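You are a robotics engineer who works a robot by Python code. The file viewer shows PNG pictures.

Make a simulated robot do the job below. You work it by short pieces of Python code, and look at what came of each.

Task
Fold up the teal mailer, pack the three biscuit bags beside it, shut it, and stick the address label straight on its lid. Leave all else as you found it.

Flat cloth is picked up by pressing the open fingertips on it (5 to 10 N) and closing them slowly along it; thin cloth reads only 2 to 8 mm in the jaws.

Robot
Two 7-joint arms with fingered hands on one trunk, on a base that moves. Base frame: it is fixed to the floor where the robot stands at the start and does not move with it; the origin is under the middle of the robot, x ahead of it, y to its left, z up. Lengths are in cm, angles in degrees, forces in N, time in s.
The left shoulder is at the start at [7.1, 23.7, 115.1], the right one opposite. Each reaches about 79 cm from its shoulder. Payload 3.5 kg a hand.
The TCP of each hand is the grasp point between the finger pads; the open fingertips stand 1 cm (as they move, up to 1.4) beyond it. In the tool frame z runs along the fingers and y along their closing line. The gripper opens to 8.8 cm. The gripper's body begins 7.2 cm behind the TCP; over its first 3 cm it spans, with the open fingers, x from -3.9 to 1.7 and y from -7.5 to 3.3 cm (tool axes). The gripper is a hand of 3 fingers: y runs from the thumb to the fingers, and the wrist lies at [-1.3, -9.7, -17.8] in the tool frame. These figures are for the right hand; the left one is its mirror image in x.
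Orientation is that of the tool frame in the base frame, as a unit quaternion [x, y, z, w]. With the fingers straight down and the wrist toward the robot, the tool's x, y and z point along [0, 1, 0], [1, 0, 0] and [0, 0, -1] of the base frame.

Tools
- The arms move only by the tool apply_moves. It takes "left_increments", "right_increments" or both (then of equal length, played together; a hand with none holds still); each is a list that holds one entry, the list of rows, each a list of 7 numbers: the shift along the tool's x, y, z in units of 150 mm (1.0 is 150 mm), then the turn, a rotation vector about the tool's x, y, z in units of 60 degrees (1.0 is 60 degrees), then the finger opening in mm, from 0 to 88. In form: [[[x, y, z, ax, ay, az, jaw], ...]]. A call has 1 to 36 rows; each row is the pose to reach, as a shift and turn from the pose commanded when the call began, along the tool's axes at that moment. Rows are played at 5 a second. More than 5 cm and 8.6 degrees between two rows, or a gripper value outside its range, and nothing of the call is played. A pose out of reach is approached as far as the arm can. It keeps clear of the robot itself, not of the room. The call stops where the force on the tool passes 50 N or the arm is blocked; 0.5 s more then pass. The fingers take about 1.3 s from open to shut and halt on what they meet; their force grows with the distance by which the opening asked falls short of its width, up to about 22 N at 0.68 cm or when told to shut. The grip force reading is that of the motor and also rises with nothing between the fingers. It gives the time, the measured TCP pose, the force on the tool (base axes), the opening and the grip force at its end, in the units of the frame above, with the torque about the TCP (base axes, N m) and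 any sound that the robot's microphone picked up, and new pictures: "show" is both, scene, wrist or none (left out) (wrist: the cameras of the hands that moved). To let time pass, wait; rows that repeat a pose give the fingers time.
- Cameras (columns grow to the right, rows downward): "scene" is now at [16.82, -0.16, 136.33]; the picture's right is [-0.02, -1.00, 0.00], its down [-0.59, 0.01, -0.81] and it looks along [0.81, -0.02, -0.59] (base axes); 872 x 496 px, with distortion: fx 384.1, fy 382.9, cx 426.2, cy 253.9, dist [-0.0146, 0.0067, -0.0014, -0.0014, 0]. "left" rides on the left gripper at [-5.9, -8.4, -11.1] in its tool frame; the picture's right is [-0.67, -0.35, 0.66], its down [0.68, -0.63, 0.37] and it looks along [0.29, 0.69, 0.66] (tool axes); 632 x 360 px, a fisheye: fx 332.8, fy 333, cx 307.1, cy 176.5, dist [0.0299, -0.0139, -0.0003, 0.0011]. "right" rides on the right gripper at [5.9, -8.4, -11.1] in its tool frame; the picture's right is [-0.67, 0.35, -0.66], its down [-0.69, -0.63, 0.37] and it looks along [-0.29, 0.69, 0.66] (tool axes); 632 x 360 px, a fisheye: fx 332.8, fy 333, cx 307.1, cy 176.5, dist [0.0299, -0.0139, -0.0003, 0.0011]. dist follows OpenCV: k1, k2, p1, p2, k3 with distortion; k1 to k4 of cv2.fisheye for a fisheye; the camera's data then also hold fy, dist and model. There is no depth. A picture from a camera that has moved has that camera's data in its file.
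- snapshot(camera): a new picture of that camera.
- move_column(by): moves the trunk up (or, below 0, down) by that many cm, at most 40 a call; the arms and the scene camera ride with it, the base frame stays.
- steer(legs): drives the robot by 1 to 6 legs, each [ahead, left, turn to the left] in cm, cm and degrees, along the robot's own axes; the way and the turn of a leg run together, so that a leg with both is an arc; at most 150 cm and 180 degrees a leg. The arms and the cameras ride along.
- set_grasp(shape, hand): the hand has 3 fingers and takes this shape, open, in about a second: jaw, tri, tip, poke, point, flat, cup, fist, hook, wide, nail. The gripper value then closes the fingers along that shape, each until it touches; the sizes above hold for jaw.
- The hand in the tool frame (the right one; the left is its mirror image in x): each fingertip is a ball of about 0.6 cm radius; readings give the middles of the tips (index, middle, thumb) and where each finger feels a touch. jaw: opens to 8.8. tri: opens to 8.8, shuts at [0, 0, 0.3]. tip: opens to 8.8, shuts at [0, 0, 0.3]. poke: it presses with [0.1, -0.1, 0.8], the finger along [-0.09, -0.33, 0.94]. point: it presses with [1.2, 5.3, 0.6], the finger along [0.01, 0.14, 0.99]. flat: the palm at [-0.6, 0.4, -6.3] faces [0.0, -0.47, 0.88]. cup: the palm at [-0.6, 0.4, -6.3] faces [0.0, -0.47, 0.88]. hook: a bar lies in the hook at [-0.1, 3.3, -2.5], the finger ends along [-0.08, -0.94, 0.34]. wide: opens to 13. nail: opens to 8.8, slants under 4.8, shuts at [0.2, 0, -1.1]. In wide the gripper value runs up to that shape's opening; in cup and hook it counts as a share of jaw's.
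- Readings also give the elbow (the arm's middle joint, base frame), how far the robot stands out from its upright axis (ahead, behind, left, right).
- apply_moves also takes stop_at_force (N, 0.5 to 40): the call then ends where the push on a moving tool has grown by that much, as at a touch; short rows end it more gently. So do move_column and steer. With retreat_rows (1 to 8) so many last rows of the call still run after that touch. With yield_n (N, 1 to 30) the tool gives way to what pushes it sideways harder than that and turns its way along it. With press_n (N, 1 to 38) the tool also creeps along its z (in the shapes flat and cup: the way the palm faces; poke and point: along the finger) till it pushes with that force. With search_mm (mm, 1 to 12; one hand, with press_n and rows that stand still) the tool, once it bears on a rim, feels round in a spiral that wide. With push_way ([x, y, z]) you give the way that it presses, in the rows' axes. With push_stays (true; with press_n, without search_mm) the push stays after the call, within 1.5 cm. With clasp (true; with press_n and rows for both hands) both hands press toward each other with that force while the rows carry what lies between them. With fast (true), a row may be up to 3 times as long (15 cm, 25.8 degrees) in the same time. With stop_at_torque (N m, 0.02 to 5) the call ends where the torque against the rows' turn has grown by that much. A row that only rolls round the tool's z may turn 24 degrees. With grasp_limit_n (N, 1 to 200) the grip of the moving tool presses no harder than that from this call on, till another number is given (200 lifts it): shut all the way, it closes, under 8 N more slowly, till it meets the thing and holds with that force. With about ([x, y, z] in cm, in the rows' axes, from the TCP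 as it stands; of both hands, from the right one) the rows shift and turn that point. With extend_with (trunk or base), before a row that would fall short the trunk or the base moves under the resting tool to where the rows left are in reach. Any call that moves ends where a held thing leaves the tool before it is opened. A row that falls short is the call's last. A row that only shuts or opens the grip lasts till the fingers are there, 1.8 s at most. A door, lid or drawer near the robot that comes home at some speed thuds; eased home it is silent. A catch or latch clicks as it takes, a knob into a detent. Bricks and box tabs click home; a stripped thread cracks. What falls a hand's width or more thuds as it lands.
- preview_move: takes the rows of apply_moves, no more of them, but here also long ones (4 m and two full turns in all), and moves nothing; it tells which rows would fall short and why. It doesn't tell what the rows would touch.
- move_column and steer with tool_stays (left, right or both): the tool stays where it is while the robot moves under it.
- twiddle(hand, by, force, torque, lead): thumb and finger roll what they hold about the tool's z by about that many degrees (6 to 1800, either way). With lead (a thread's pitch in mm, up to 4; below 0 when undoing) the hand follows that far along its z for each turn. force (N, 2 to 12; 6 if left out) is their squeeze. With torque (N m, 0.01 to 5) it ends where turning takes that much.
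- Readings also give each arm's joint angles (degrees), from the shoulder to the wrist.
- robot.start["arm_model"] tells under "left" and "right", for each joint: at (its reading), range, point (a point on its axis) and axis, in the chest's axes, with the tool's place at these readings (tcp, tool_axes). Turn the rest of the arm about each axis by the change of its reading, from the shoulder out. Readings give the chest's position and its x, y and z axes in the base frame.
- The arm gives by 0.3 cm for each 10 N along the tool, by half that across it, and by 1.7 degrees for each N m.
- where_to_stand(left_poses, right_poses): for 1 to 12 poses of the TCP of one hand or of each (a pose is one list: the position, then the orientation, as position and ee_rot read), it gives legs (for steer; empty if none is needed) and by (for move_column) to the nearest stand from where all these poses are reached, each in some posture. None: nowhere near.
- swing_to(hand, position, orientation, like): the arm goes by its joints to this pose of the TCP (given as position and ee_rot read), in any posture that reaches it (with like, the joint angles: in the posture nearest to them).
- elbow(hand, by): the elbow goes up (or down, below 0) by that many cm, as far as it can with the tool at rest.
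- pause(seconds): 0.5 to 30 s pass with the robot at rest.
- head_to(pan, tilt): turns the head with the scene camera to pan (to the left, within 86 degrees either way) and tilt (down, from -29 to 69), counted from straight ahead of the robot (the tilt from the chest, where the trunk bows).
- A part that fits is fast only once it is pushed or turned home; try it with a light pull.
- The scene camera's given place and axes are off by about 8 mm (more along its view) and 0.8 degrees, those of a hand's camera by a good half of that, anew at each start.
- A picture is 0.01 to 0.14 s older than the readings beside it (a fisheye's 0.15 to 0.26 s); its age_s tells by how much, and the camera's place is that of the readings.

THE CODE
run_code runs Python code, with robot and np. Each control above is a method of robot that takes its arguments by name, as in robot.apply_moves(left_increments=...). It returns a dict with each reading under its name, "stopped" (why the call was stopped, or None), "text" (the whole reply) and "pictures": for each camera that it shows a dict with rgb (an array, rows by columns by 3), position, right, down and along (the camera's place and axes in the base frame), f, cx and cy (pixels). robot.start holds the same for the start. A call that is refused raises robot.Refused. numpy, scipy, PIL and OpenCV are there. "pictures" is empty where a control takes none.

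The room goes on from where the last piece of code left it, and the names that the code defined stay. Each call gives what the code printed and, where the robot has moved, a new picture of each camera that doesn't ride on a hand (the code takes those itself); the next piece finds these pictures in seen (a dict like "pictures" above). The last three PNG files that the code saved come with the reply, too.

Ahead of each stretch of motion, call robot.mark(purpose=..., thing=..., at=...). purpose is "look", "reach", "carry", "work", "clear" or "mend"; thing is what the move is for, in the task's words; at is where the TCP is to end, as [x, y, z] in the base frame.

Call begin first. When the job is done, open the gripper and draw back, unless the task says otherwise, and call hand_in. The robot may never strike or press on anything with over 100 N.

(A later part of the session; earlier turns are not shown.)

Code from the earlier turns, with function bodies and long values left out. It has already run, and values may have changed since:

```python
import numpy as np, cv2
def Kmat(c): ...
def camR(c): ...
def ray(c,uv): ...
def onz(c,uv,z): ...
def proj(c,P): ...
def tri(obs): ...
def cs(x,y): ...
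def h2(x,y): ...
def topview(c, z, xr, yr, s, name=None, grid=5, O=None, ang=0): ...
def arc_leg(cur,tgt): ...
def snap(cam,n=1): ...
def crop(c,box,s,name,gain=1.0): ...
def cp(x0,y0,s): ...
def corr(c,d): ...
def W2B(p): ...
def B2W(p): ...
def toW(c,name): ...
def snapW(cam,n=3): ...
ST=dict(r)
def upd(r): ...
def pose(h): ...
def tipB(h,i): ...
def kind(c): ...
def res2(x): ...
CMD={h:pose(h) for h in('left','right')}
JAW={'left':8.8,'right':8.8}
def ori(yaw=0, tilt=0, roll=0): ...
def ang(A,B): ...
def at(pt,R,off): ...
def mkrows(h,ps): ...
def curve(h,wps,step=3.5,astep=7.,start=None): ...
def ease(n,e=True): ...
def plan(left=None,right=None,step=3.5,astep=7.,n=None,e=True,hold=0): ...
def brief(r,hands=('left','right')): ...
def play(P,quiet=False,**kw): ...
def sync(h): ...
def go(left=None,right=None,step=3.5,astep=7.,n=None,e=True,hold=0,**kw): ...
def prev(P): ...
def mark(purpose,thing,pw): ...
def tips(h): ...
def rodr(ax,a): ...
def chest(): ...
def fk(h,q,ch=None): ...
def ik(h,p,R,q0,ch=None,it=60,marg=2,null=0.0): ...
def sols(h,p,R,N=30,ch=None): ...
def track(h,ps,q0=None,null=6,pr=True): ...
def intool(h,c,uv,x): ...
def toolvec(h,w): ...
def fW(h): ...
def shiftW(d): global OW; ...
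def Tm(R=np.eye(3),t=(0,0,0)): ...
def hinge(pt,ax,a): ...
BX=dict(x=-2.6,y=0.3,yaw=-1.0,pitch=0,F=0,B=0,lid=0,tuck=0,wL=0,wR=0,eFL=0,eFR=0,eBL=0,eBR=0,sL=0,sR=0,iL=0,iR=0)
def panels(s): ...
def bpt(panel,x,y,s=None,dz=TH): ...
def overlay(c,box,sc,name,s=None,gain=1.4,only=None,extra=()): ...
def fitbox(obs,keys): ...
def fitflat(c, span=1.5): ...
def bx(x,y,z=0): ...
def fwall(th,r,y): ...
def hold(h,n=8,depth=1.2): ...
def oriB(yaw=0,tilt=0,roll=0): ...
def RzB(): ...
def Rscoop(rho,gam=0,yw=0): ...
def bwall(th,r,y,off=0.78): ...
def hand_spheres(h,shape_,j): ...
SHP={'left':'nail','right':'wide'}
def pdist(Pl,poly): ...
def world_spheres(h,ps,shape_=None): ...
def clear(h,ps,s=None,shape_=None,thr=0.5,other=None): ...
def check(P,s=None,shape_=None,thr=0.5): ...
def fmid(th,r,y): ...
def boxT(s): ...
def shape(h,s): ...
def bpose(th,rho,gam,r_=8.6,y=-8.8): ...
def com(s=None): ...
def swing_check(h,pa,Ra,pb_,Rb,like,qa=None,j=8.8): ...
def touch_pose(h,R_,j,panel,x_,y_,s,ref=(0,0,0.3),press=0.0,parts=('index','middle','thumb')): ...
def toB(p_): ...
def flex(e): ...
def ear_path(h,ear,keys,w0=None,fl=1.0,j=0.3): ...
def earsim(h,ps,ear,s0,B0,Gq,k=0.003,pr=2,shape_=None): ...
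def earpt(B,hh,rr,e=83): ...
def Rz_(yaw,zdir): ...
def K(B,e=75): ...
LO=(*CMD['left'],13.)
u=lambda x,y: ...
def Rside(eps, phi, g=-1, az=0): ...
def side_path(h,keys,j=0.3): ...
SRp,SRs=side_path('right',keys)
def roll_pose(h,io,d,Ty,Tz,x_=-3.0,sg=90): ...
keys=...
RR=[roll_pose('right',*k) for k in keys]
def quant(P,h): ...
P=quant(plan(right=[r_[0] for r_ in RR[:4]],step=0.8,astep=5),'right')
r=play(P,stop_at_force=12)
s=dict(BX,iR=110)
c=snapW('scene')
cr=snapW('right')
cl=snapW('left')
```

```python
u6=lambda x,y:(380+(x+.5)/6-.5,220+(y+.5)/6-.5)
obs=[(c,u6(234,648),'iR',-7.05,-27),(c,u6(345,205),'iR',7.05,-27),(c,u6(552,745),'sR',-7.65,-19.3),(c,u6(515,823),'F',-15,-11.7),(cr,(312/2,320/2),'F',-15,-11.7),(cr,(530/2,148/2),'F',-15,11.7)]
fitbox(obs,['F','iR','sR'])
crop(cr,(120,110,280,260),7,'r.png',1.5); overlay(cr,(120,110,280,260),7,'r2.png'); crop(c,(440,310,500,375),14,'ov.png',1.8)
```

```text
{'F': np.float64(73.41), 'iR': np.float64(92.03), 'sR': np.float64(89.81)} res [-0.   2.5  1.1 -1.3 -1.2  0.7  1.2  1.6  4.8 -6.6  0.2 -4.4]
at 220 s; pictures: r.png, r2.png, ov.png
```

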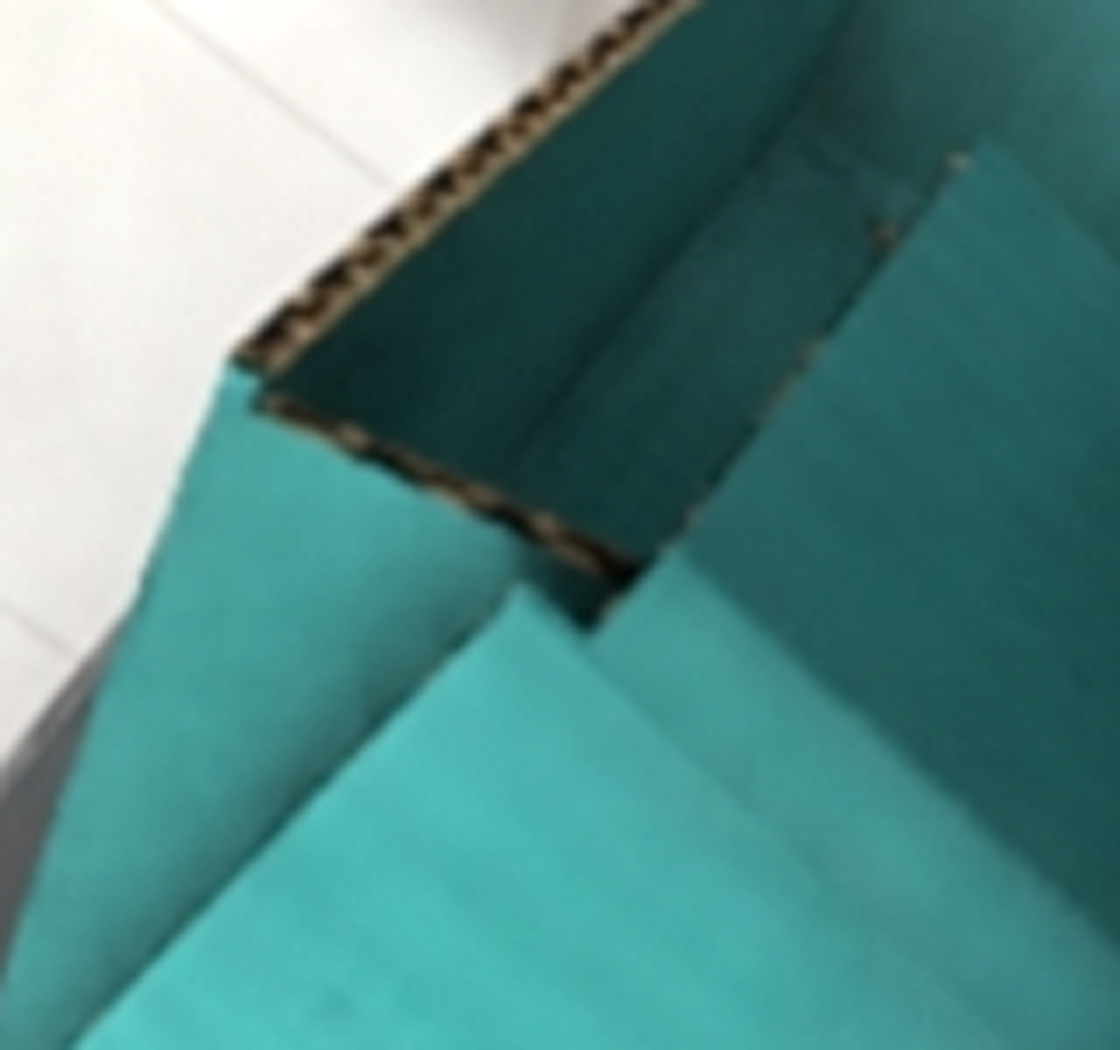

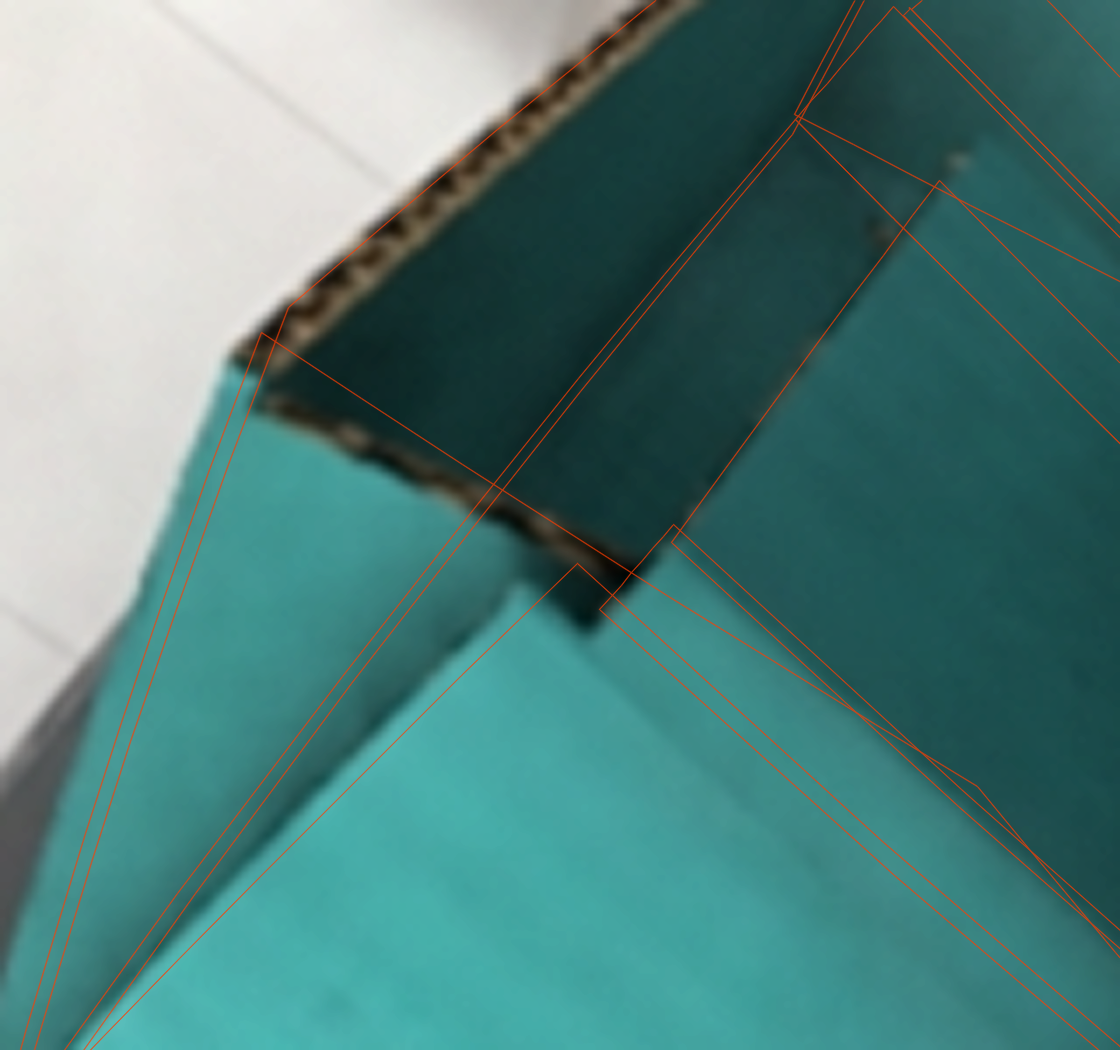

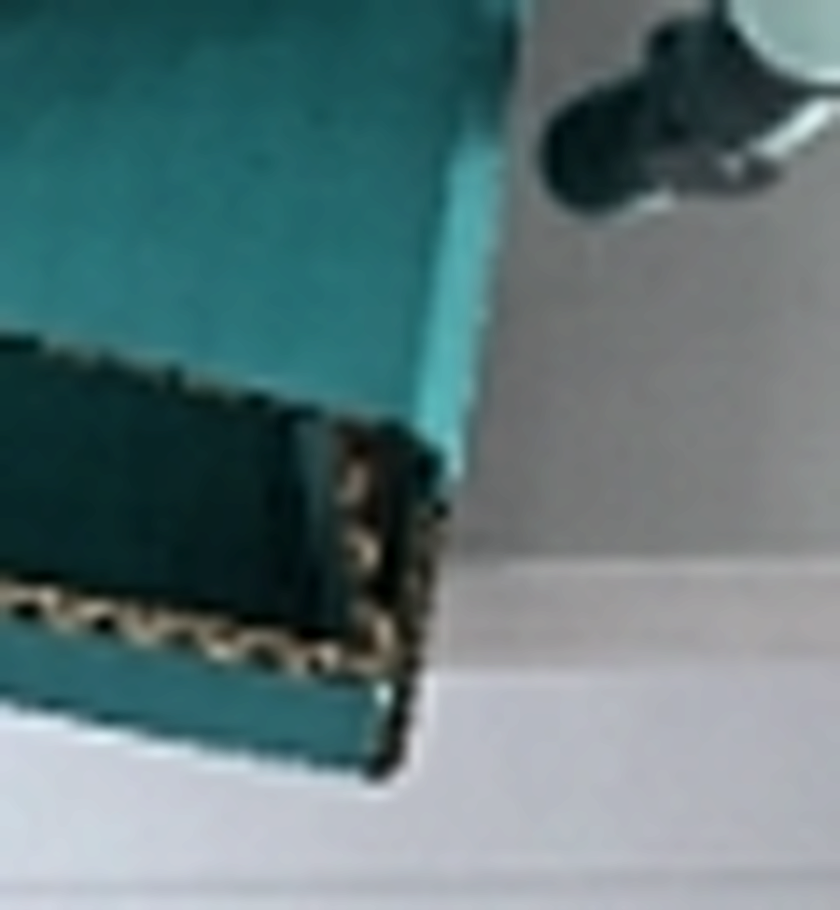

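```python
BX.update(F=75,iR=90,sR=90,eFR=104)
def two_pt(h,Fp,Tp,roll=0):
    Fp=np.array(Fp,float); Tp=np.array(Tp,float); v=Fp-Tp; L=np.linalg.norm(v); j=L-1.25
    m=1 if h=='right' else -1
    R_=oriB(np.degrees(np.arctan2(v[1],v[0]))-m*np.degrees(0.2/L),np.degrees(np.arcsin(v[2]/L))+np.degrees(0.15/L),roll)
    return (at(bx(*((Fp+Tp)/2)),R_,(-0.1*m,0,0.22)),R_,j)
sync('right'); tp=np.array([toB(t) for t in tips('right')]); F0=tp[:2].mean(0); print(F0,tp[2])
w=two_pt('right',F0,tp[2]); print(toB(w[0]),toB(CMD['right'][0]),ang(w[1],CMD['right'][1]),w[2])
def pol(a,r_,z): return (F0[0]-r_*np.cos(np.radians(a)),F0[1]-r_*np.sin(np.radians(a)),z)
T1=[two_pt('right',F0,pol(78,8.6,6.2)),two_pt('right',F0,pol(60,9.7,6.5)),two_pt('right',F0,pol(42,9.75,6.5)),two_pt('right',F0,pol(29,9.2,5.6))]
T2=[two_pt('right',F0,(-9.4,-10.4,5.3)),two_pt('right',F0,(-8.5,-10.3,5.2))]
P=plan(right=T1,step=1.5,astep=6); check(P,thr=0.7); track('right',P['right']); prev(P); print([round(p_[2],1) for p_ in P['right']],[round(p_[2],1) for p_ in T2])
```

```text
[-2.65875639 -6.41224075  8.8171887 ] [ -2.96089458 -13.27045669   5.86821231]
[-2.91600305 -9.92492155  7.54305496] [-2.86485725 -9.8162555   7.56266869] 3.716008731843533 6.221470738750167
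right 12 rows; near: {'thumb-sR': [0.5, 0, 0], 'index-iR': [0.2, 0, 11], 'middle-iR': [0.2, 0, 11], 'thumb-F': [0.1, 8, 11], 'thumb-eFR': [0.2, 8, 10]}
right maxerr 0.0 qend [ 10.  12. -42. 132.   7. -90.  57.] min [ 10.  12. -42. 113.   7. -94. -18.] max [ 26.  36. -28. 133.  92. -65.  57.] elbow [-49. -30.   7.]
every row is in reach
right fingertips at the last pose, as now bent (base frame): [[76.0, 45.2, 86.4], [75.9, 43.8, 86.3], [69.1, 45.1, 84.0]]
[6.1, 7.0, 7.7, 8.2, 8.6, 8.7, 8.7, 8.8, 8.8, 8.7, 8.6, 8.5] [np.float64(7.3), np.float64(6.6)]
at 220 s; pictures: scene
```

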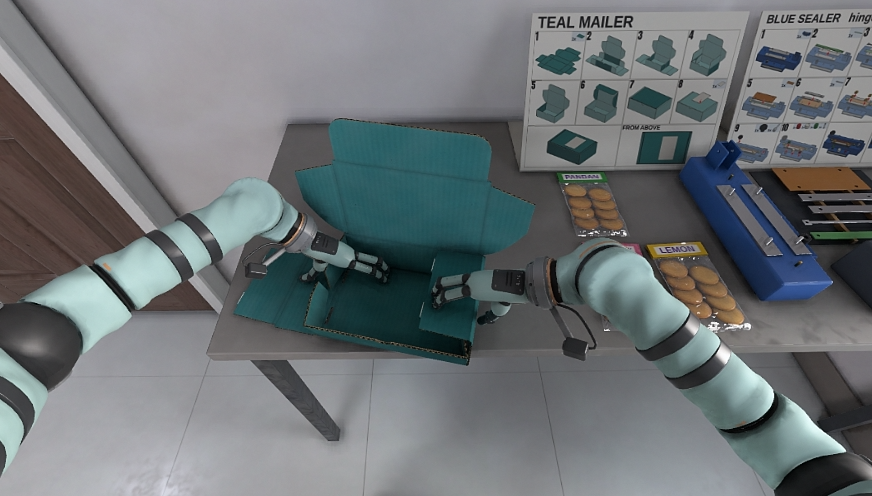

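```python
F1=F0+[-0.7,0,0]
def pol(F_,a,r_,z): return (F_[0]-r_*np.cos(np.radians(a)),F_[1]-r_*np.sin(np.radians(a)),z)
Fa=F0+[-0.3,0,0]
T1=[two_pt('right',Fa,pol(Fa,78,8.6,6.2)),two_pt('right',F1,pol(F1,61,9.6,6.5)),two_pt('right',F1,pol(F1,44,9.6,6.4)),two_pt('right',F1,pol(F1,32,8.6,5.6)),two_pt('right',F1,(-9.4,-10.3,5.3)),two_pt('right',F1,(-8.55,-10.3,5.2))]
P=quant(plan(right=T1,step=1.0,astep=6,hold=1),'right'); P['right'][-1]=P['right'][-2]=T1[-1]; check(P,thr=0.5); print([round(p_[2],1) for p_ in P['right']])
mark('work','teal mailer: push the front wall upright',T1[-1][0])
r=play(P); brief(r,['left']); print([toB(t).round(1) for t in tips('right')])
s=dict(BX,F=89,eFR=90)
c=snapW('scene'); overlay(c,(290,200,560,390),4,'ov.png',s)
cr=snapW('right'); overlay(cr,(0,0,632,360),2,'r.png',s)
```

```text
right 15 rows; near: {'index-iR': [0.2, 0, 14], 'middle-iR': [0.2, 0, 14], 'thumb-F': [-0.9, 9, 14], 'thumb-eFR': [0.0, 9, 14]}
[6.1, 6.9, 7.6, 8.1, 8.4, 8.4, 8.4, 8.4, 8.4, 8.4, 8.4, 7.3, 6.4, np.float64(6.2), np.float64(6.2)]
t 223.0 stopped: None
  right W [-18.07  -5.22   7.36] err [-0.04  0.02  0.16] 0.7 F [-4.2 -1.4  0.5] T [ 0.01  0.03 -0.02] open 3.95 grip 5.4 q [8, 20, -44, 132, 0, -69, 52]
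   left_still pressing with : 24
   left_touch : [None, [0.76, 7.57, -0.62], [-0.24, -7.14, -0.92]]
   right_touch : [[0.39, 2.33, 0.84], None, [-0.12, -1.85, 0.5]]
   right joints allow a turn about the tool's z of : [30.0, -300.0]
   stops so far : 1, the hardest at 51 N
t 223.0 stopped: None
  left W [-4.56 11.64 -0.48] err [ 0.04 -0.22  0.46] 0.8 F [-0.1 -1.6 23.1] T [ 0.36 -0.33  0.1 ] open 12.98 grip 0.0 q [55, 42, -53, 71, 119, -73, -48]
   left_still pressing with : 24
   left_touch : [None, [0.76, 7.57, -0.62], [-0.24, -7.14, -0.92]]
   right_touch : [[0.39, 2.33, 0.84], None, [-0.12, -1.85, 0.5]]
   right joints allow a turn about the tool's z of : [30.0, -300.0]
   stops so far : 1, the hardest at 51 N
[array([-4.5, -6.5,  8.4]), array([-3.2, -7.3,  8.7]), array([-7.8, -9.2,  6. ])]
at 223 s; pictures: scene, ov.png, r.png
```

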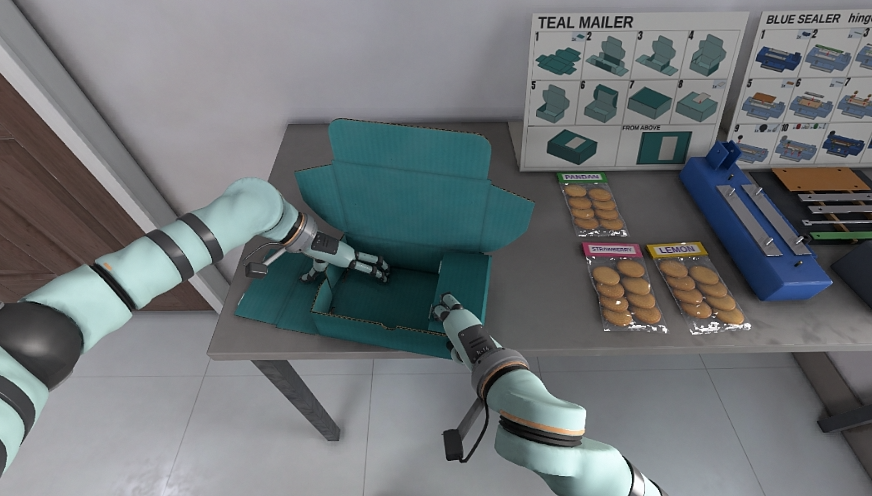

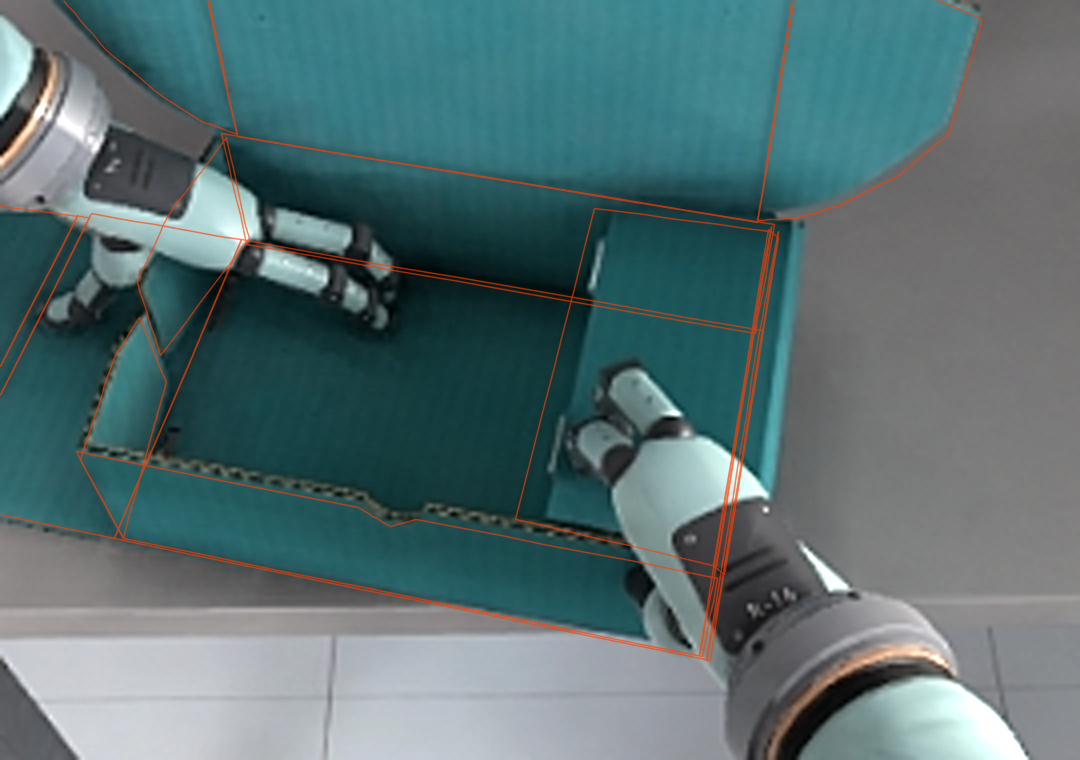

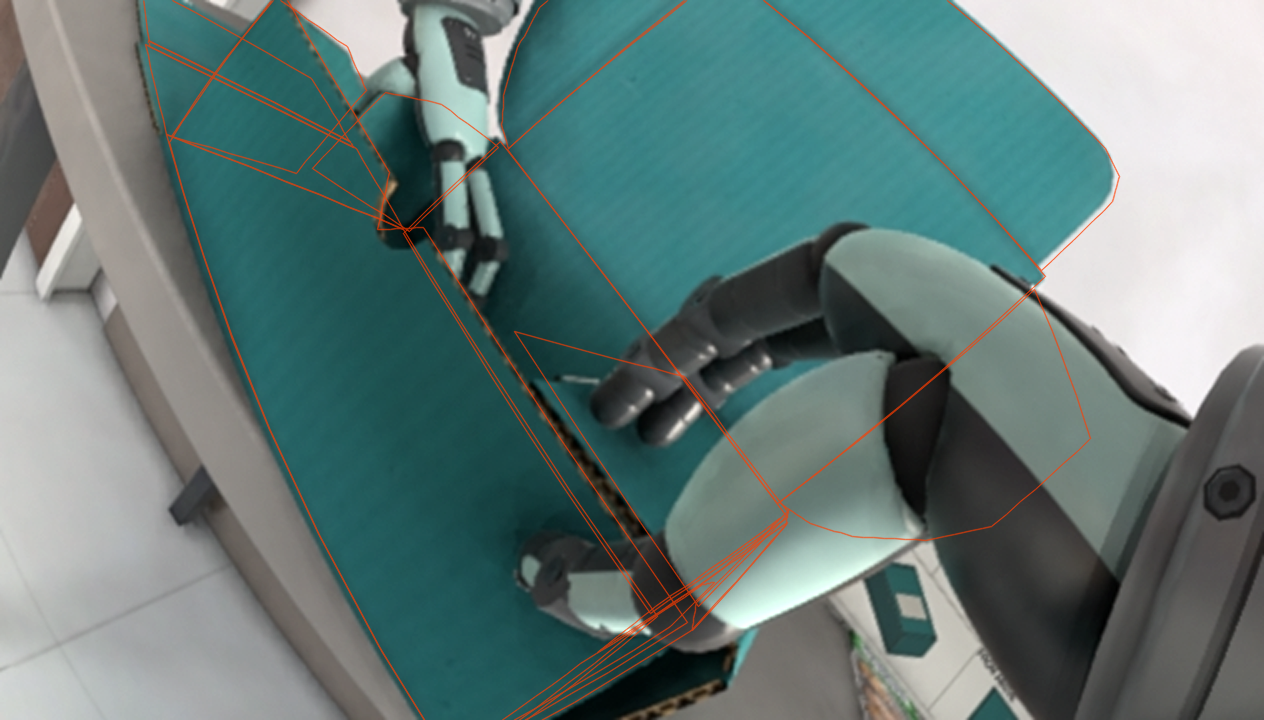

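```python
r=robot.pause(seconds=0.5); upd(r); brief(r); print([toB(t).round(1) for t in tips('right')], ST['right_fingertips'])
c=snapW('scene'); cr=snapW('right'); cl=snapW('left')
crop(c,(380,220,560,390),6,'ov.png',1.5); crop(cr,(200,140,440,360),4,'r.png',1.5); crop(cl,(60,0,400,200),3,'l.png',1.8)
```

```text
t 223.8 stopped: None
  left W [-4.56 11.66 -0.49] err [ 0.05 -0.2   0.45] 0.8 F [ 0.  -1.9 22.7] T [ 0.31 -0.39  0.09] open 12.99 grip 0.1 q [55, 42, -53, 71, 119, -73, -48]
  right W [-18.05  -5.23   7.34] err [-0.02  0.01  0.14] 0.6 F [-1.9  0.3  1.8] T [0.04 0.01 0.02] open 3.68 grip 1.2 q [8, 20, -44, 132, 0, -69, 52]
   left_mean force : [-0.76, -1.11, 22.62]
   left_still pressing with : 24
   left_touch : [None, [0.79, 7.53, -0.57], [-0.25, -7.1, -0.89]]
   right_mean force : [-2.11, 1.08, 0.88]
   right_touch : [None, [-1.32, 2.5, 0.86], [-0.23, -1.91, 0.47]]
   stops so far : 1, the hardest at 51 N
[array([-4.6, -6.7,  8.2]), array([-3.6, -7.7,  8.4]), array([-7.7, -9.3,  6. ])] [[0.44, 2.35, 0.32], [-0.91, 2.63, 0.3], [0.11, -2.32, 0.26]]
at 224 s; pictures: scene, ov.png, r.png, l.png
```

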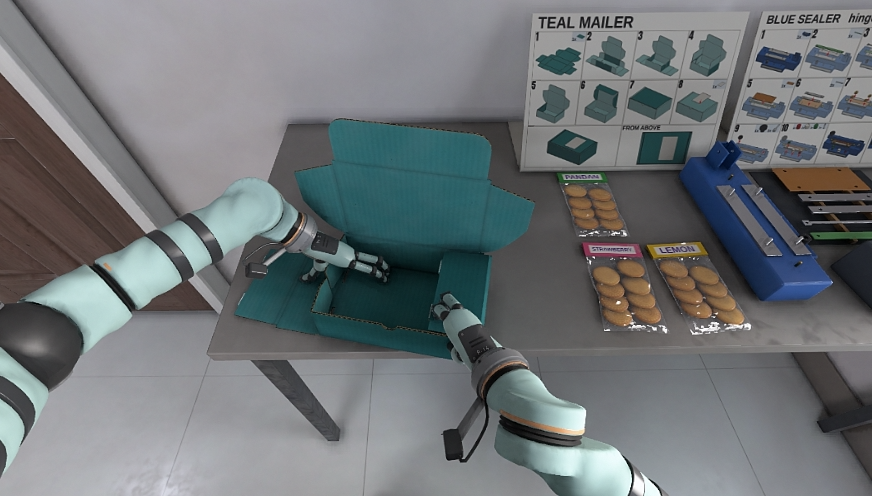

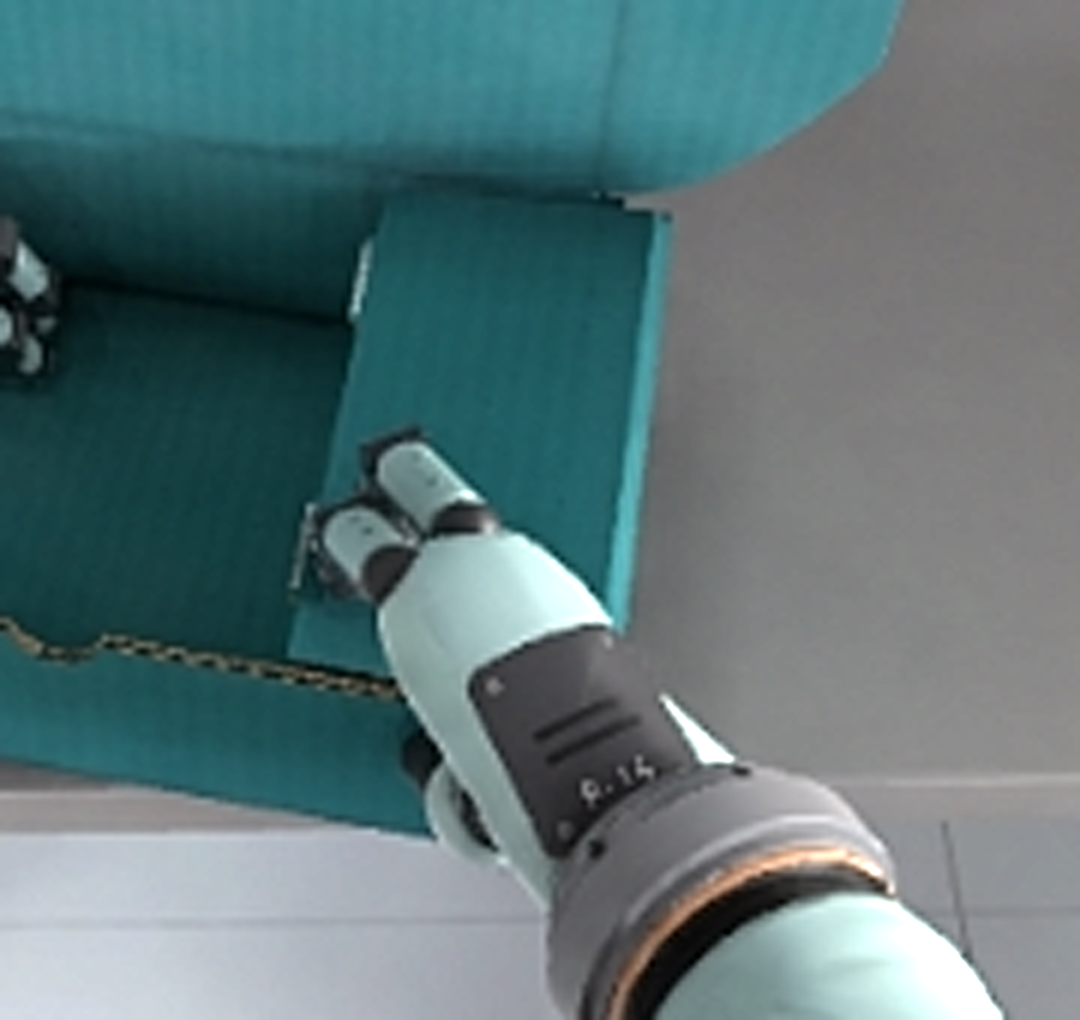

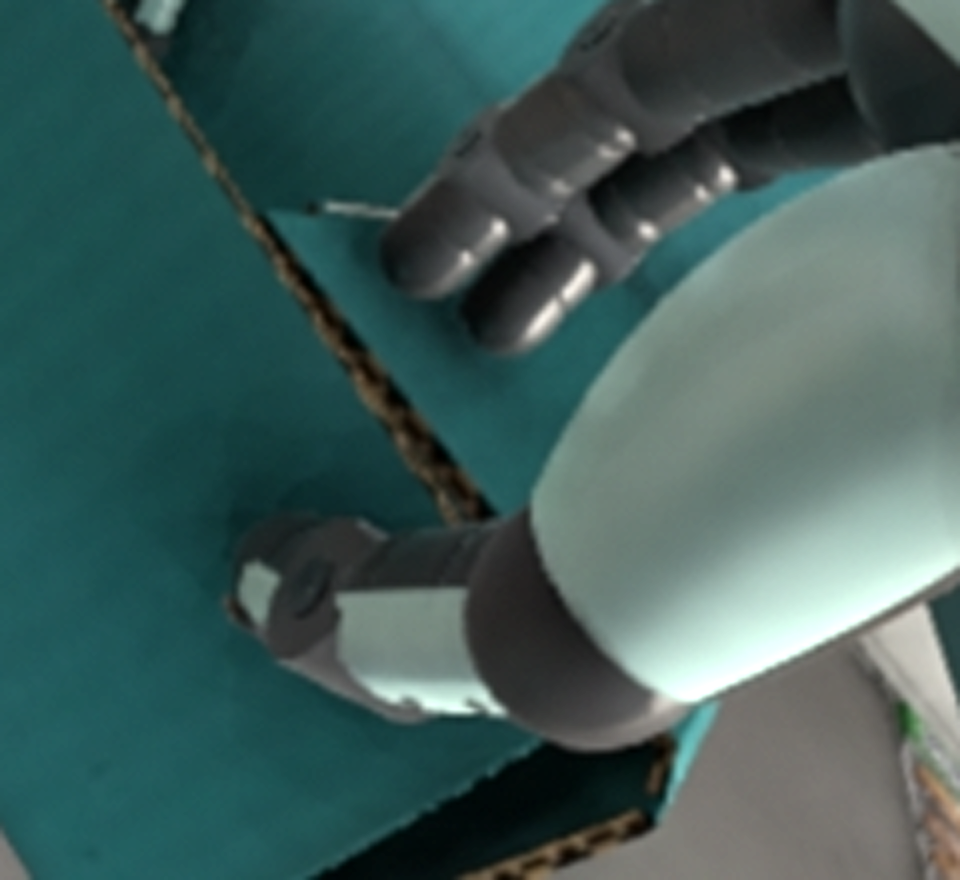

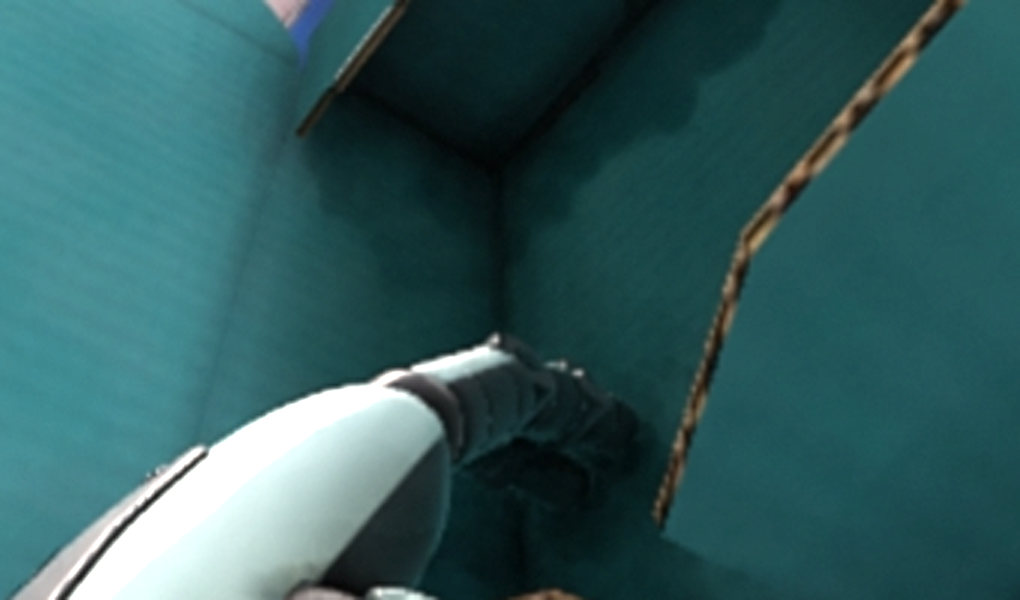

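```python
BX.update(F=92,eFR=90,sR=80,iR=102)
overlay(c,(220,100,560,400),4,'ov0.png')
cc=lambda x,y:(x,y)
crop(c,(220,270,460,380),5,'a.png',1.6)
```

```text
at 224 s; pictures: ov0.png, a.png
```

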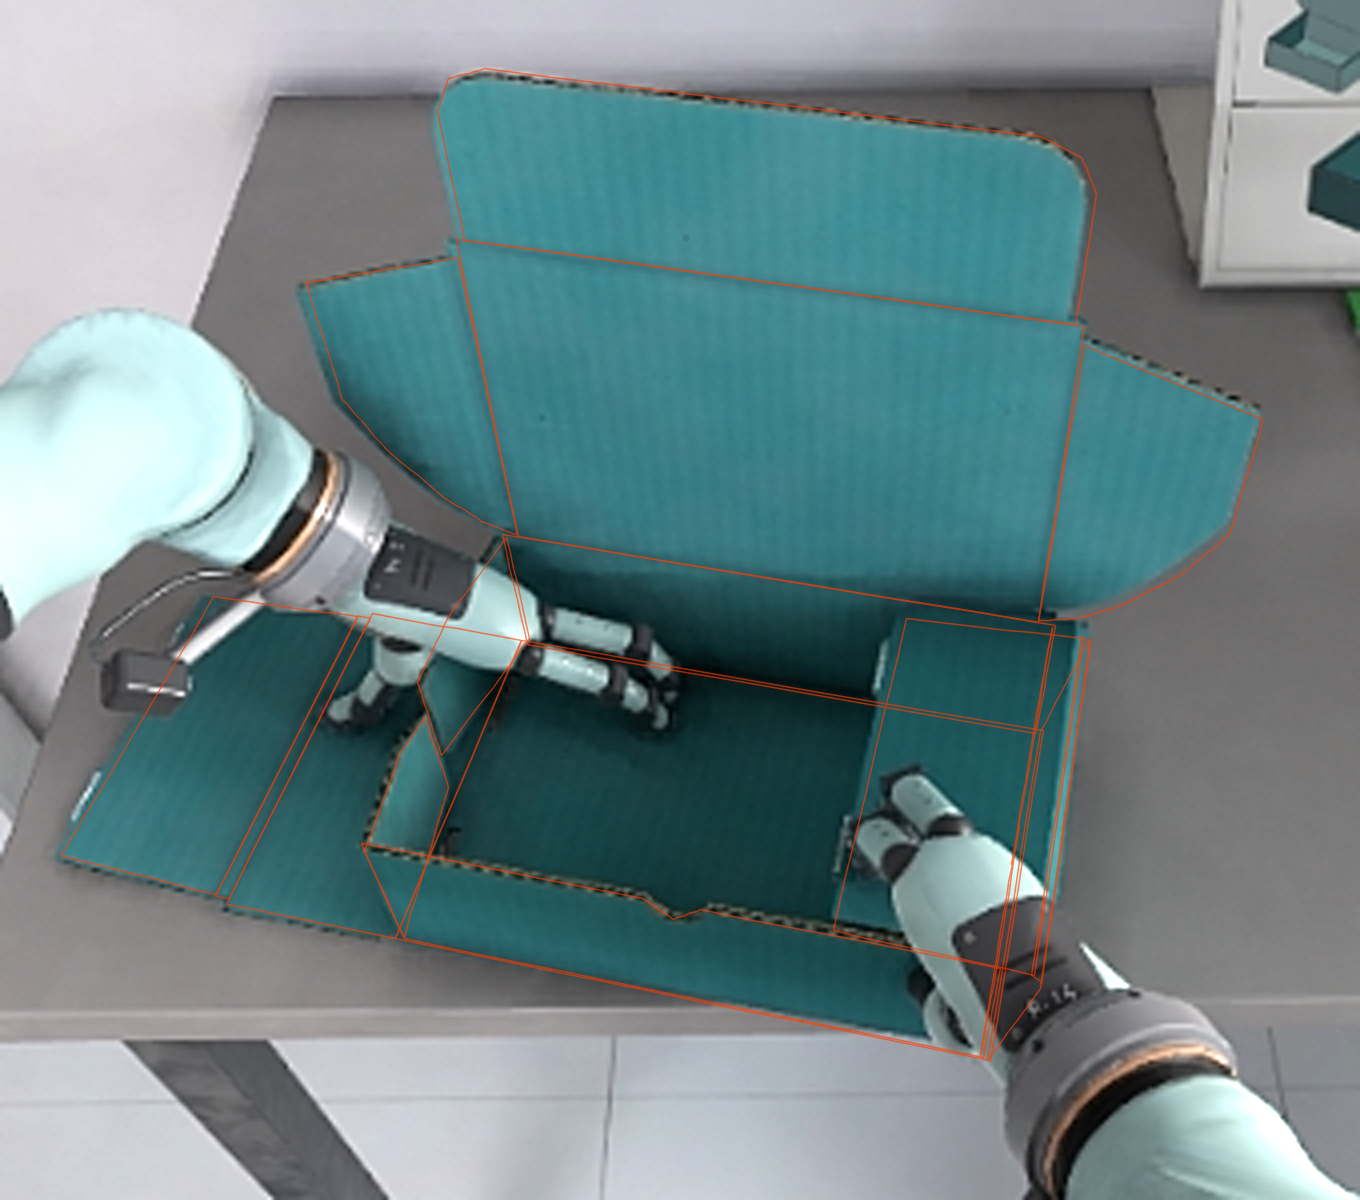

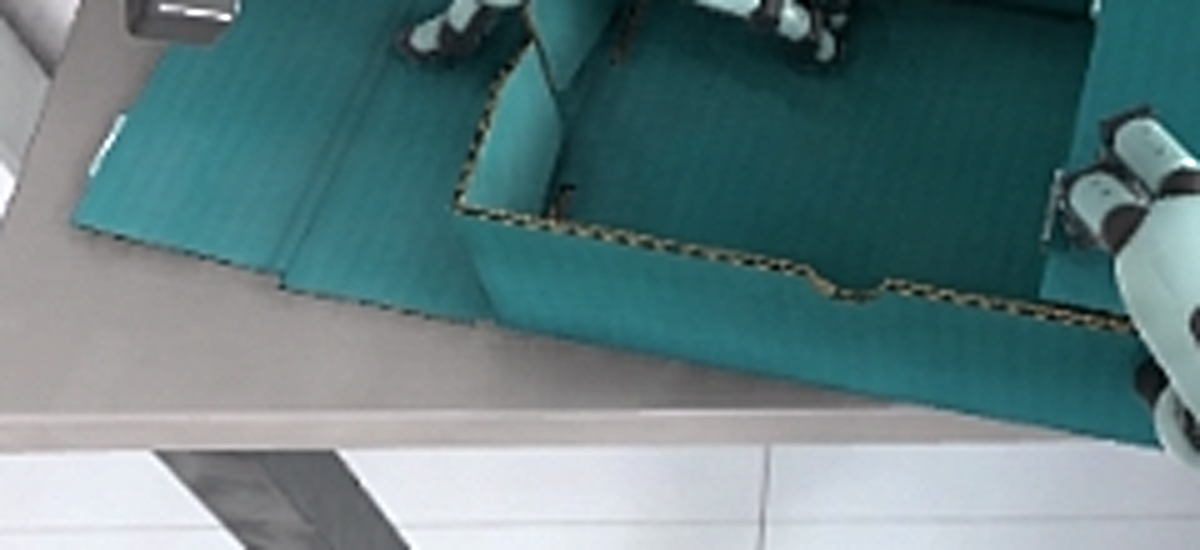

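```python
u4=lambda x,y:(220+(x+.5)/4-.5,100+(y+.5)/4-.5)
obs=[(c,u4(60,857),'iL',-7.05,27),(c,u4(226,905),'sL',-7.65,19.3),(c,u4(366,846),'F',-15,11.7),(c,u4(706,907),'F',-15,-1.05),(c,u4(299,285),'wL',27.1,17.3),(c,u4(1260,412),'wR',27.1,-17.3),(c,u4(835,922),'iR',-7.05,-27),(c,u4(900,613),'iR',7.05,-27),(c,u4(1086,622),'sR',7.65,-19.3)]
fitbox(obs,['x','y','yaw','B','F','sR','iR'])
sync('right'); tp=np.array([toB(t) for t in tips('right')]); print(tp.round(2))
def fixj(h,Fp,Tx,Tz,j,roll=0):
    g=-1 if h=='right' else 1
    dy=np.sqrt(max((j+1.25)**2-(Fp[0]-Tx)**2-(Fp[2]-Tz)**2,0)); T_=(Tx,Fp[1]+g*dy,Tz)
    w=two_pt(h,Fp,T_,roll); return (w[0],w[1],j),T_
J=5.4; Tx=-8.45
KS=[(96,(-3.9,-6.3,8.3)),(100,(-3.8,-5.8,7.7)),(113,(-3.7,-5.9,6.4)),(132,(-3.6,-6.7,4.7)),(150,(-3.1,-7.9,3.5)),(160,(-2.9,-8.7,3.1))]
T3=[]
for io,Fp in KS:
    w,T_=fixj('right',Fp,Tx,5.5,J); T3.append(w); s=dict(BX,iR=io,sR=90,F=89)
    print(io,np.round(T_,1),{f'{a}-{b}':v for (a,b),v in clear('right',w,s,thr=0.6,other=LO).items()})
P=plan(right=T3,step=0.9,astep=5); track('right',P['right']); prev(P);
```

```text
{'x': np.float64(-9.88), 'y': np.float64(1.44), 'yaw': np.float64(-11.75), 'B': np.float64(87.95), 'F': np.float64(90.12), 'sR': np.float64(81.38), 'iR': np.float64(103.16)} res [ 0.7  0.5  0.9 -0.2 -0.6 -0.1 -0.2 -0.1 -0.   0.3 -0.2 -0.3 -0.   0.
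  0.3 -0.  -0.4  0.6]
[[-5.08 -6.59  8.23]
 [-4.13 -7.58  8.39]
 [-8.26 -9.18  5.96]]
96 [ -8.4 -10.3   5.5] {'thumb-F': 0.0, 'index-iR': 0.4, 'middle-iR': 0.2}
100 [ -8.4 -10.    5.5] {'thumb-F': 0.0, 'index-iR': 0.3, 'middle-iR': 0.0}
113 [ -8.4 -10.5   5.5] {'thumb-F': 0.0, 'index-iR': 0.4, 'middle-iR': -0.1, 'thumb-iR': 0.6}
132 [ -8.4 -11.2   5.5] {'thumb-F': -0.3, 'thumb-eFR': 0.2, 'thumb-sR': 0.4, 'thumb-pR': 0.2, 'index-iR': 0.5, 'middle-iR': -0.2, 'thumb-iR': 0.2}
150 [ -8.4 -11.3   5.5] {'thumb-F': -0.7, 'thumb-eFR': 0.0, 'thumb-sR': 0.3, 'thumb-pR': -0.1, 'middle-iR': -0.4, 'thumb-iR': -0.1}
160 [ -8.4 -11.5   5.5] {'thumb-F': -0.8, 'thumb-eFR': -0.2, 'thumb-sR': 0.1, 'thumb-pR': -0.4, 'middle-iR': -0.5, 'thumb-iR': -0.3}
right maxerr 0.0 qend [  31.    6.  -28.  111.   68. -145.   85.] min [  10.    6.  -43.  111.    5. -145.   50.] max [ 31.  24. -28. 131.  68. -69.  85.] elbow [-38. -26.  10.]
every row is in reach
right fingertips at the last pose, as now bent (base frame): [[75.3, 43.0, 81.4], [75.3, 41.6, 81.3], [70.9, 43.1, 83.0]]
at 224 s; pictures: scene
```

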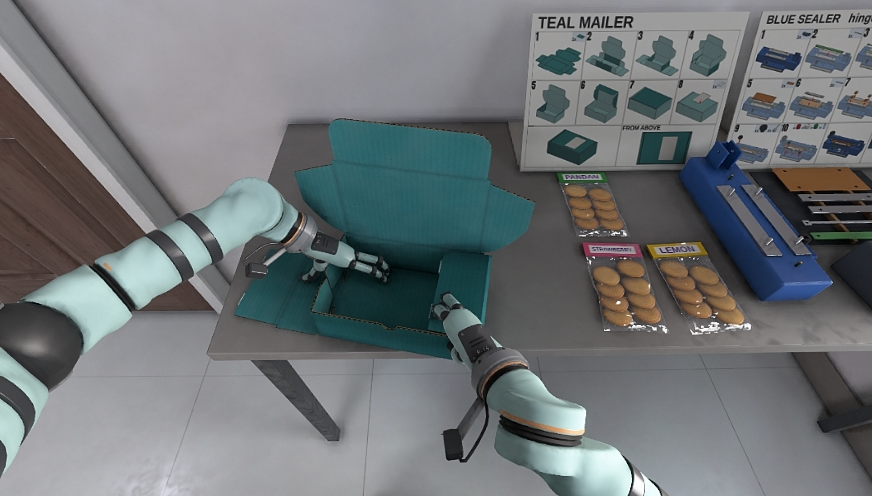

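```python
def corner_pose(h,io,d,R_,j,sg=90,Fang=89):
    n_='R' if h=='right' else 'L'; g=-1 if h=='right' else 1
    s=dict(BX,F=Fang); s['s'+n_]=sg; s['i'+n_]=io; T,G=panels(s)
    n,C,r_=hand_spheres(h,SHP[h],j); mt=np.array([k in('thumb','thenar') for k in n]); mf=np.array([k in('index','middle') for k in n])
    tipm=C[[i for i,k in enumerate(n) if k=='middle'][-1]]
    def dist(p_,m,k): return (pdist((p_+C[m]@R_.T-T[k][:3,3])@T[k][:3,:3],G[k])-r_[m]).min()
    x_=-6.5; off=2.5
    P_=lambda x_,off: at((T['i'+n_]@[x_,g*(19.9+d),-off,1])[:3],R_,tipm)
    for it in range(2):
        x_=-8.
        while dist(P_(x_,min(off,1.)),mt,'F')>0 and x_<3: x_+=0.03
        off=2.5
        while dist(P_(x_,off),mf,'i'+n_)>0 and off>0: off-=0.03
    return (P_(x_,off),R_,j),s
J=5.4
KS=[(97,5.1,oriB(40,24,0)),(113,5.1,oriB(38,15,-2)),(132,5.0,oriB(33,9,-4)),(150,4.9,oriB(26,6,-6)),(161,4.8,oriB(21,6,-8))]
T3=[];S3=[]
for io,d,R_ in KS:
    w,s=corner_pose('right',io,d,R_,J); T3.append(w); S3.append(s)
    n,C,r_=world_spheres('right',w); ii=[[i for i,k in enumerate(n) if k==f][-1] for f in('index','middle','thumb')]
    print(io,[toB(C[i]).round(1).tolist() for i in ii],{f'{a}-{b}':v for (a,b),v in clear('right',w,s,thr=0.5,other=LO).items()})
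P=plan(right=T3,step=0.9,astep=5); track('right',P['right']); prev(P);
```

```text
97 [[-4.2, -5.4, 8.0], [-3.3, -6.4, 7.9], [-8.5, -9.6, 5.4]] {'thumb-F': -0.0, 'index-iR': 0.2, 'middle-iR': -0.0}
113 [[-3.8, -5.4, 6.5], [-2.9, -6.5, 6.4], [-8.5, -9.7, 4.9]] {'thumb-F': -0.0, 'index-iR': 0.5, 'middle-iR': -0.0}
132 [[-3.3, -6.1, 4.9], [-2.6, -7.2, 4.9], [-8.5, -10.0, 4.0]] {'thumb-F': -0.0, 'middle-iR': -0.0}
150 [[-2.8, -7.1, 3.7], [-2.2, -8.3, 3.7], [-8.5, -10.4, 3.1]] {'thumb-F': 0.0, 'thenar-F': 0.1, 'middle-iR': -0.0}
161 [[-2.8, -7.8, 3.1], [-2.3, -9.2, 3.2], [-8.8, -10.6, 2.6]] {'thumb-F': 0.3, 'thenar-F': -0.0, 'middle-iR': -0.0}
right maxerr 0.0 qend [  15.    5.  -40.  120.   14. -109.   63.] min [  10.    5.  -43.  120.    5. -109.   50.] max [ 17.  22. -39. 131.  23. -70.  63.] elbow [-46. -26.   7.]
every row is in reach
right fingertips at the last pose, as now bent (base frame): [[75.7, 43.2, 80.9], [75.7, 41.8, 81.1], [71.1, 43.7, 80.6]]
at 224 s; pictures: scene
```

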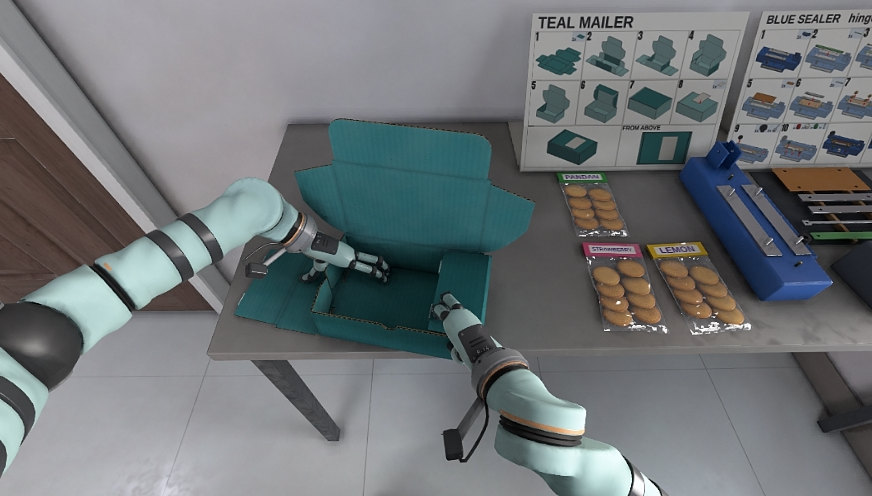

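```python
J=6.6
KS=[(96,5.0,oriB(33,22,0)),(113,5.0,oriB(32,15,-2)),(132,5.0,oriB(28,10,-4)),(150,4.9,oriB(22,8,-6)),(161,4.8,oriB(18,8,-8))]
T3=[];S3=[]
for io,d,R_ in KS:
    w,s=corner_pose('right',io,d,R_,J); T3.append(w); S3.append(s)
    n,C,r_=world_spheres('right',w); ii=[[i for i,k in enumerate(n) if k==f][-1] for f in('index','middle','thumb')]
    print(io,[toB(C[i]).round(1).tolist() for i in ii],{f'{a}-{b}':v for (a,b),v in clear('right',w,s,thr=0.5,other=LO).items()})
P=plan(right=T3,step=0.9,astep=5); track('right',P['right']); r=prev(P)
P=plan(right=T3[:1],n=4,e=False); P['right']=[(p_,R_,J) for p_,R_,_ in P['right']]
mark('work','teal mailer: roll the right inner wall over',T3[-1][0])
r=play(P); print([toB(t).round(1) for t in tips('right')])
c=snapW('scene'); overlay(c,(380,220,560,390),6,'ov.png',S3[0]); cr=snapW('right'); overlay(cr,(0,0,632,360),2,'r.png',S3[0])
```

```text
96 [[-2.7, -5.4, 8.1], [-1.9, -6.5, 8.0], [-8.5, -9.7, 5.3]] {'thumb-F': -0.0, 'index-iR': 0.2, 'middle-iR': -0.0}
113 [[-2.4, -5.4, 6.5], [-1.6, -6.6, 6.5], [-8.5, -9.8, 4.6]] {'thumb-F': -0.0, 'index-iR': 0.5, 'middle-iR': -0.0}
132 [[-2.0, -6.0, 4.9], [-1.3, -7.2, 4.9], [-8.5, -10.0, 3.7]] {'thumb-F': 0.0, 'middle-iR': -0.0}
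150 [[-1.9, -7.0, 3.7], [-1.4, -8.3, 3.7], [-8.9, -10.4, 2.7]] {'thumb-F': 0.3, 'thenar-F': -0.0, 'middle-iR': -0.0}
161 [[-1.9, -7.8, 3.1], [-1.5, -9.2, 3.2], [-9.1, -10.7, 2.2]] {'thenar-F': -0.0, 'middle-iR': -0.0}
right maxerr 0.0 qend [  13.    2.  -39.  119.    7. -106.   62.] min [  10.    2.  -42.  119.    4. -106.   52.] max [ 15.  19. -38. 130.  17. -73.  62.] elbow [-48. -25.   7.]
every row is in reach
right fingertips at the last pose, as now bent (base frame): [[76.0, 43.0, 80.8], [75.8, 41.6, 81.0], [71.3, 43.6, 80.3]]
t 225.8 stopped: None
  right W [-16.89  -5.18   6.79] err [-0.   -0.14 -0.07] 0.4 F [-2.5 -0.1  0. ] T [ 0.07 -0.01 -0.04] open 6.41 grip 5.0 q [12, 17, -40, 129, 12, -81, 52]
   left_still pressing with : 24
   left_touch : [None, [0.7, 7.5, -0.57], [-0.23, -7.11, -0.91]]
   right_touch : [[0.39, 3.03, 0.83], None, [-0.12, -3.25, 0.47]]
   right joints allow a turn about the tool's z of : [40.0, -360.0]
   stops so far : 1, the hardest at 51 N
[array([-3.2, -5.8,  7.6]), array([-1.7, -6.6,  8. ]), array([-8.3, -9.5,  5.2])]
at 226 s; pictures: scene, ov.png, r.png
```

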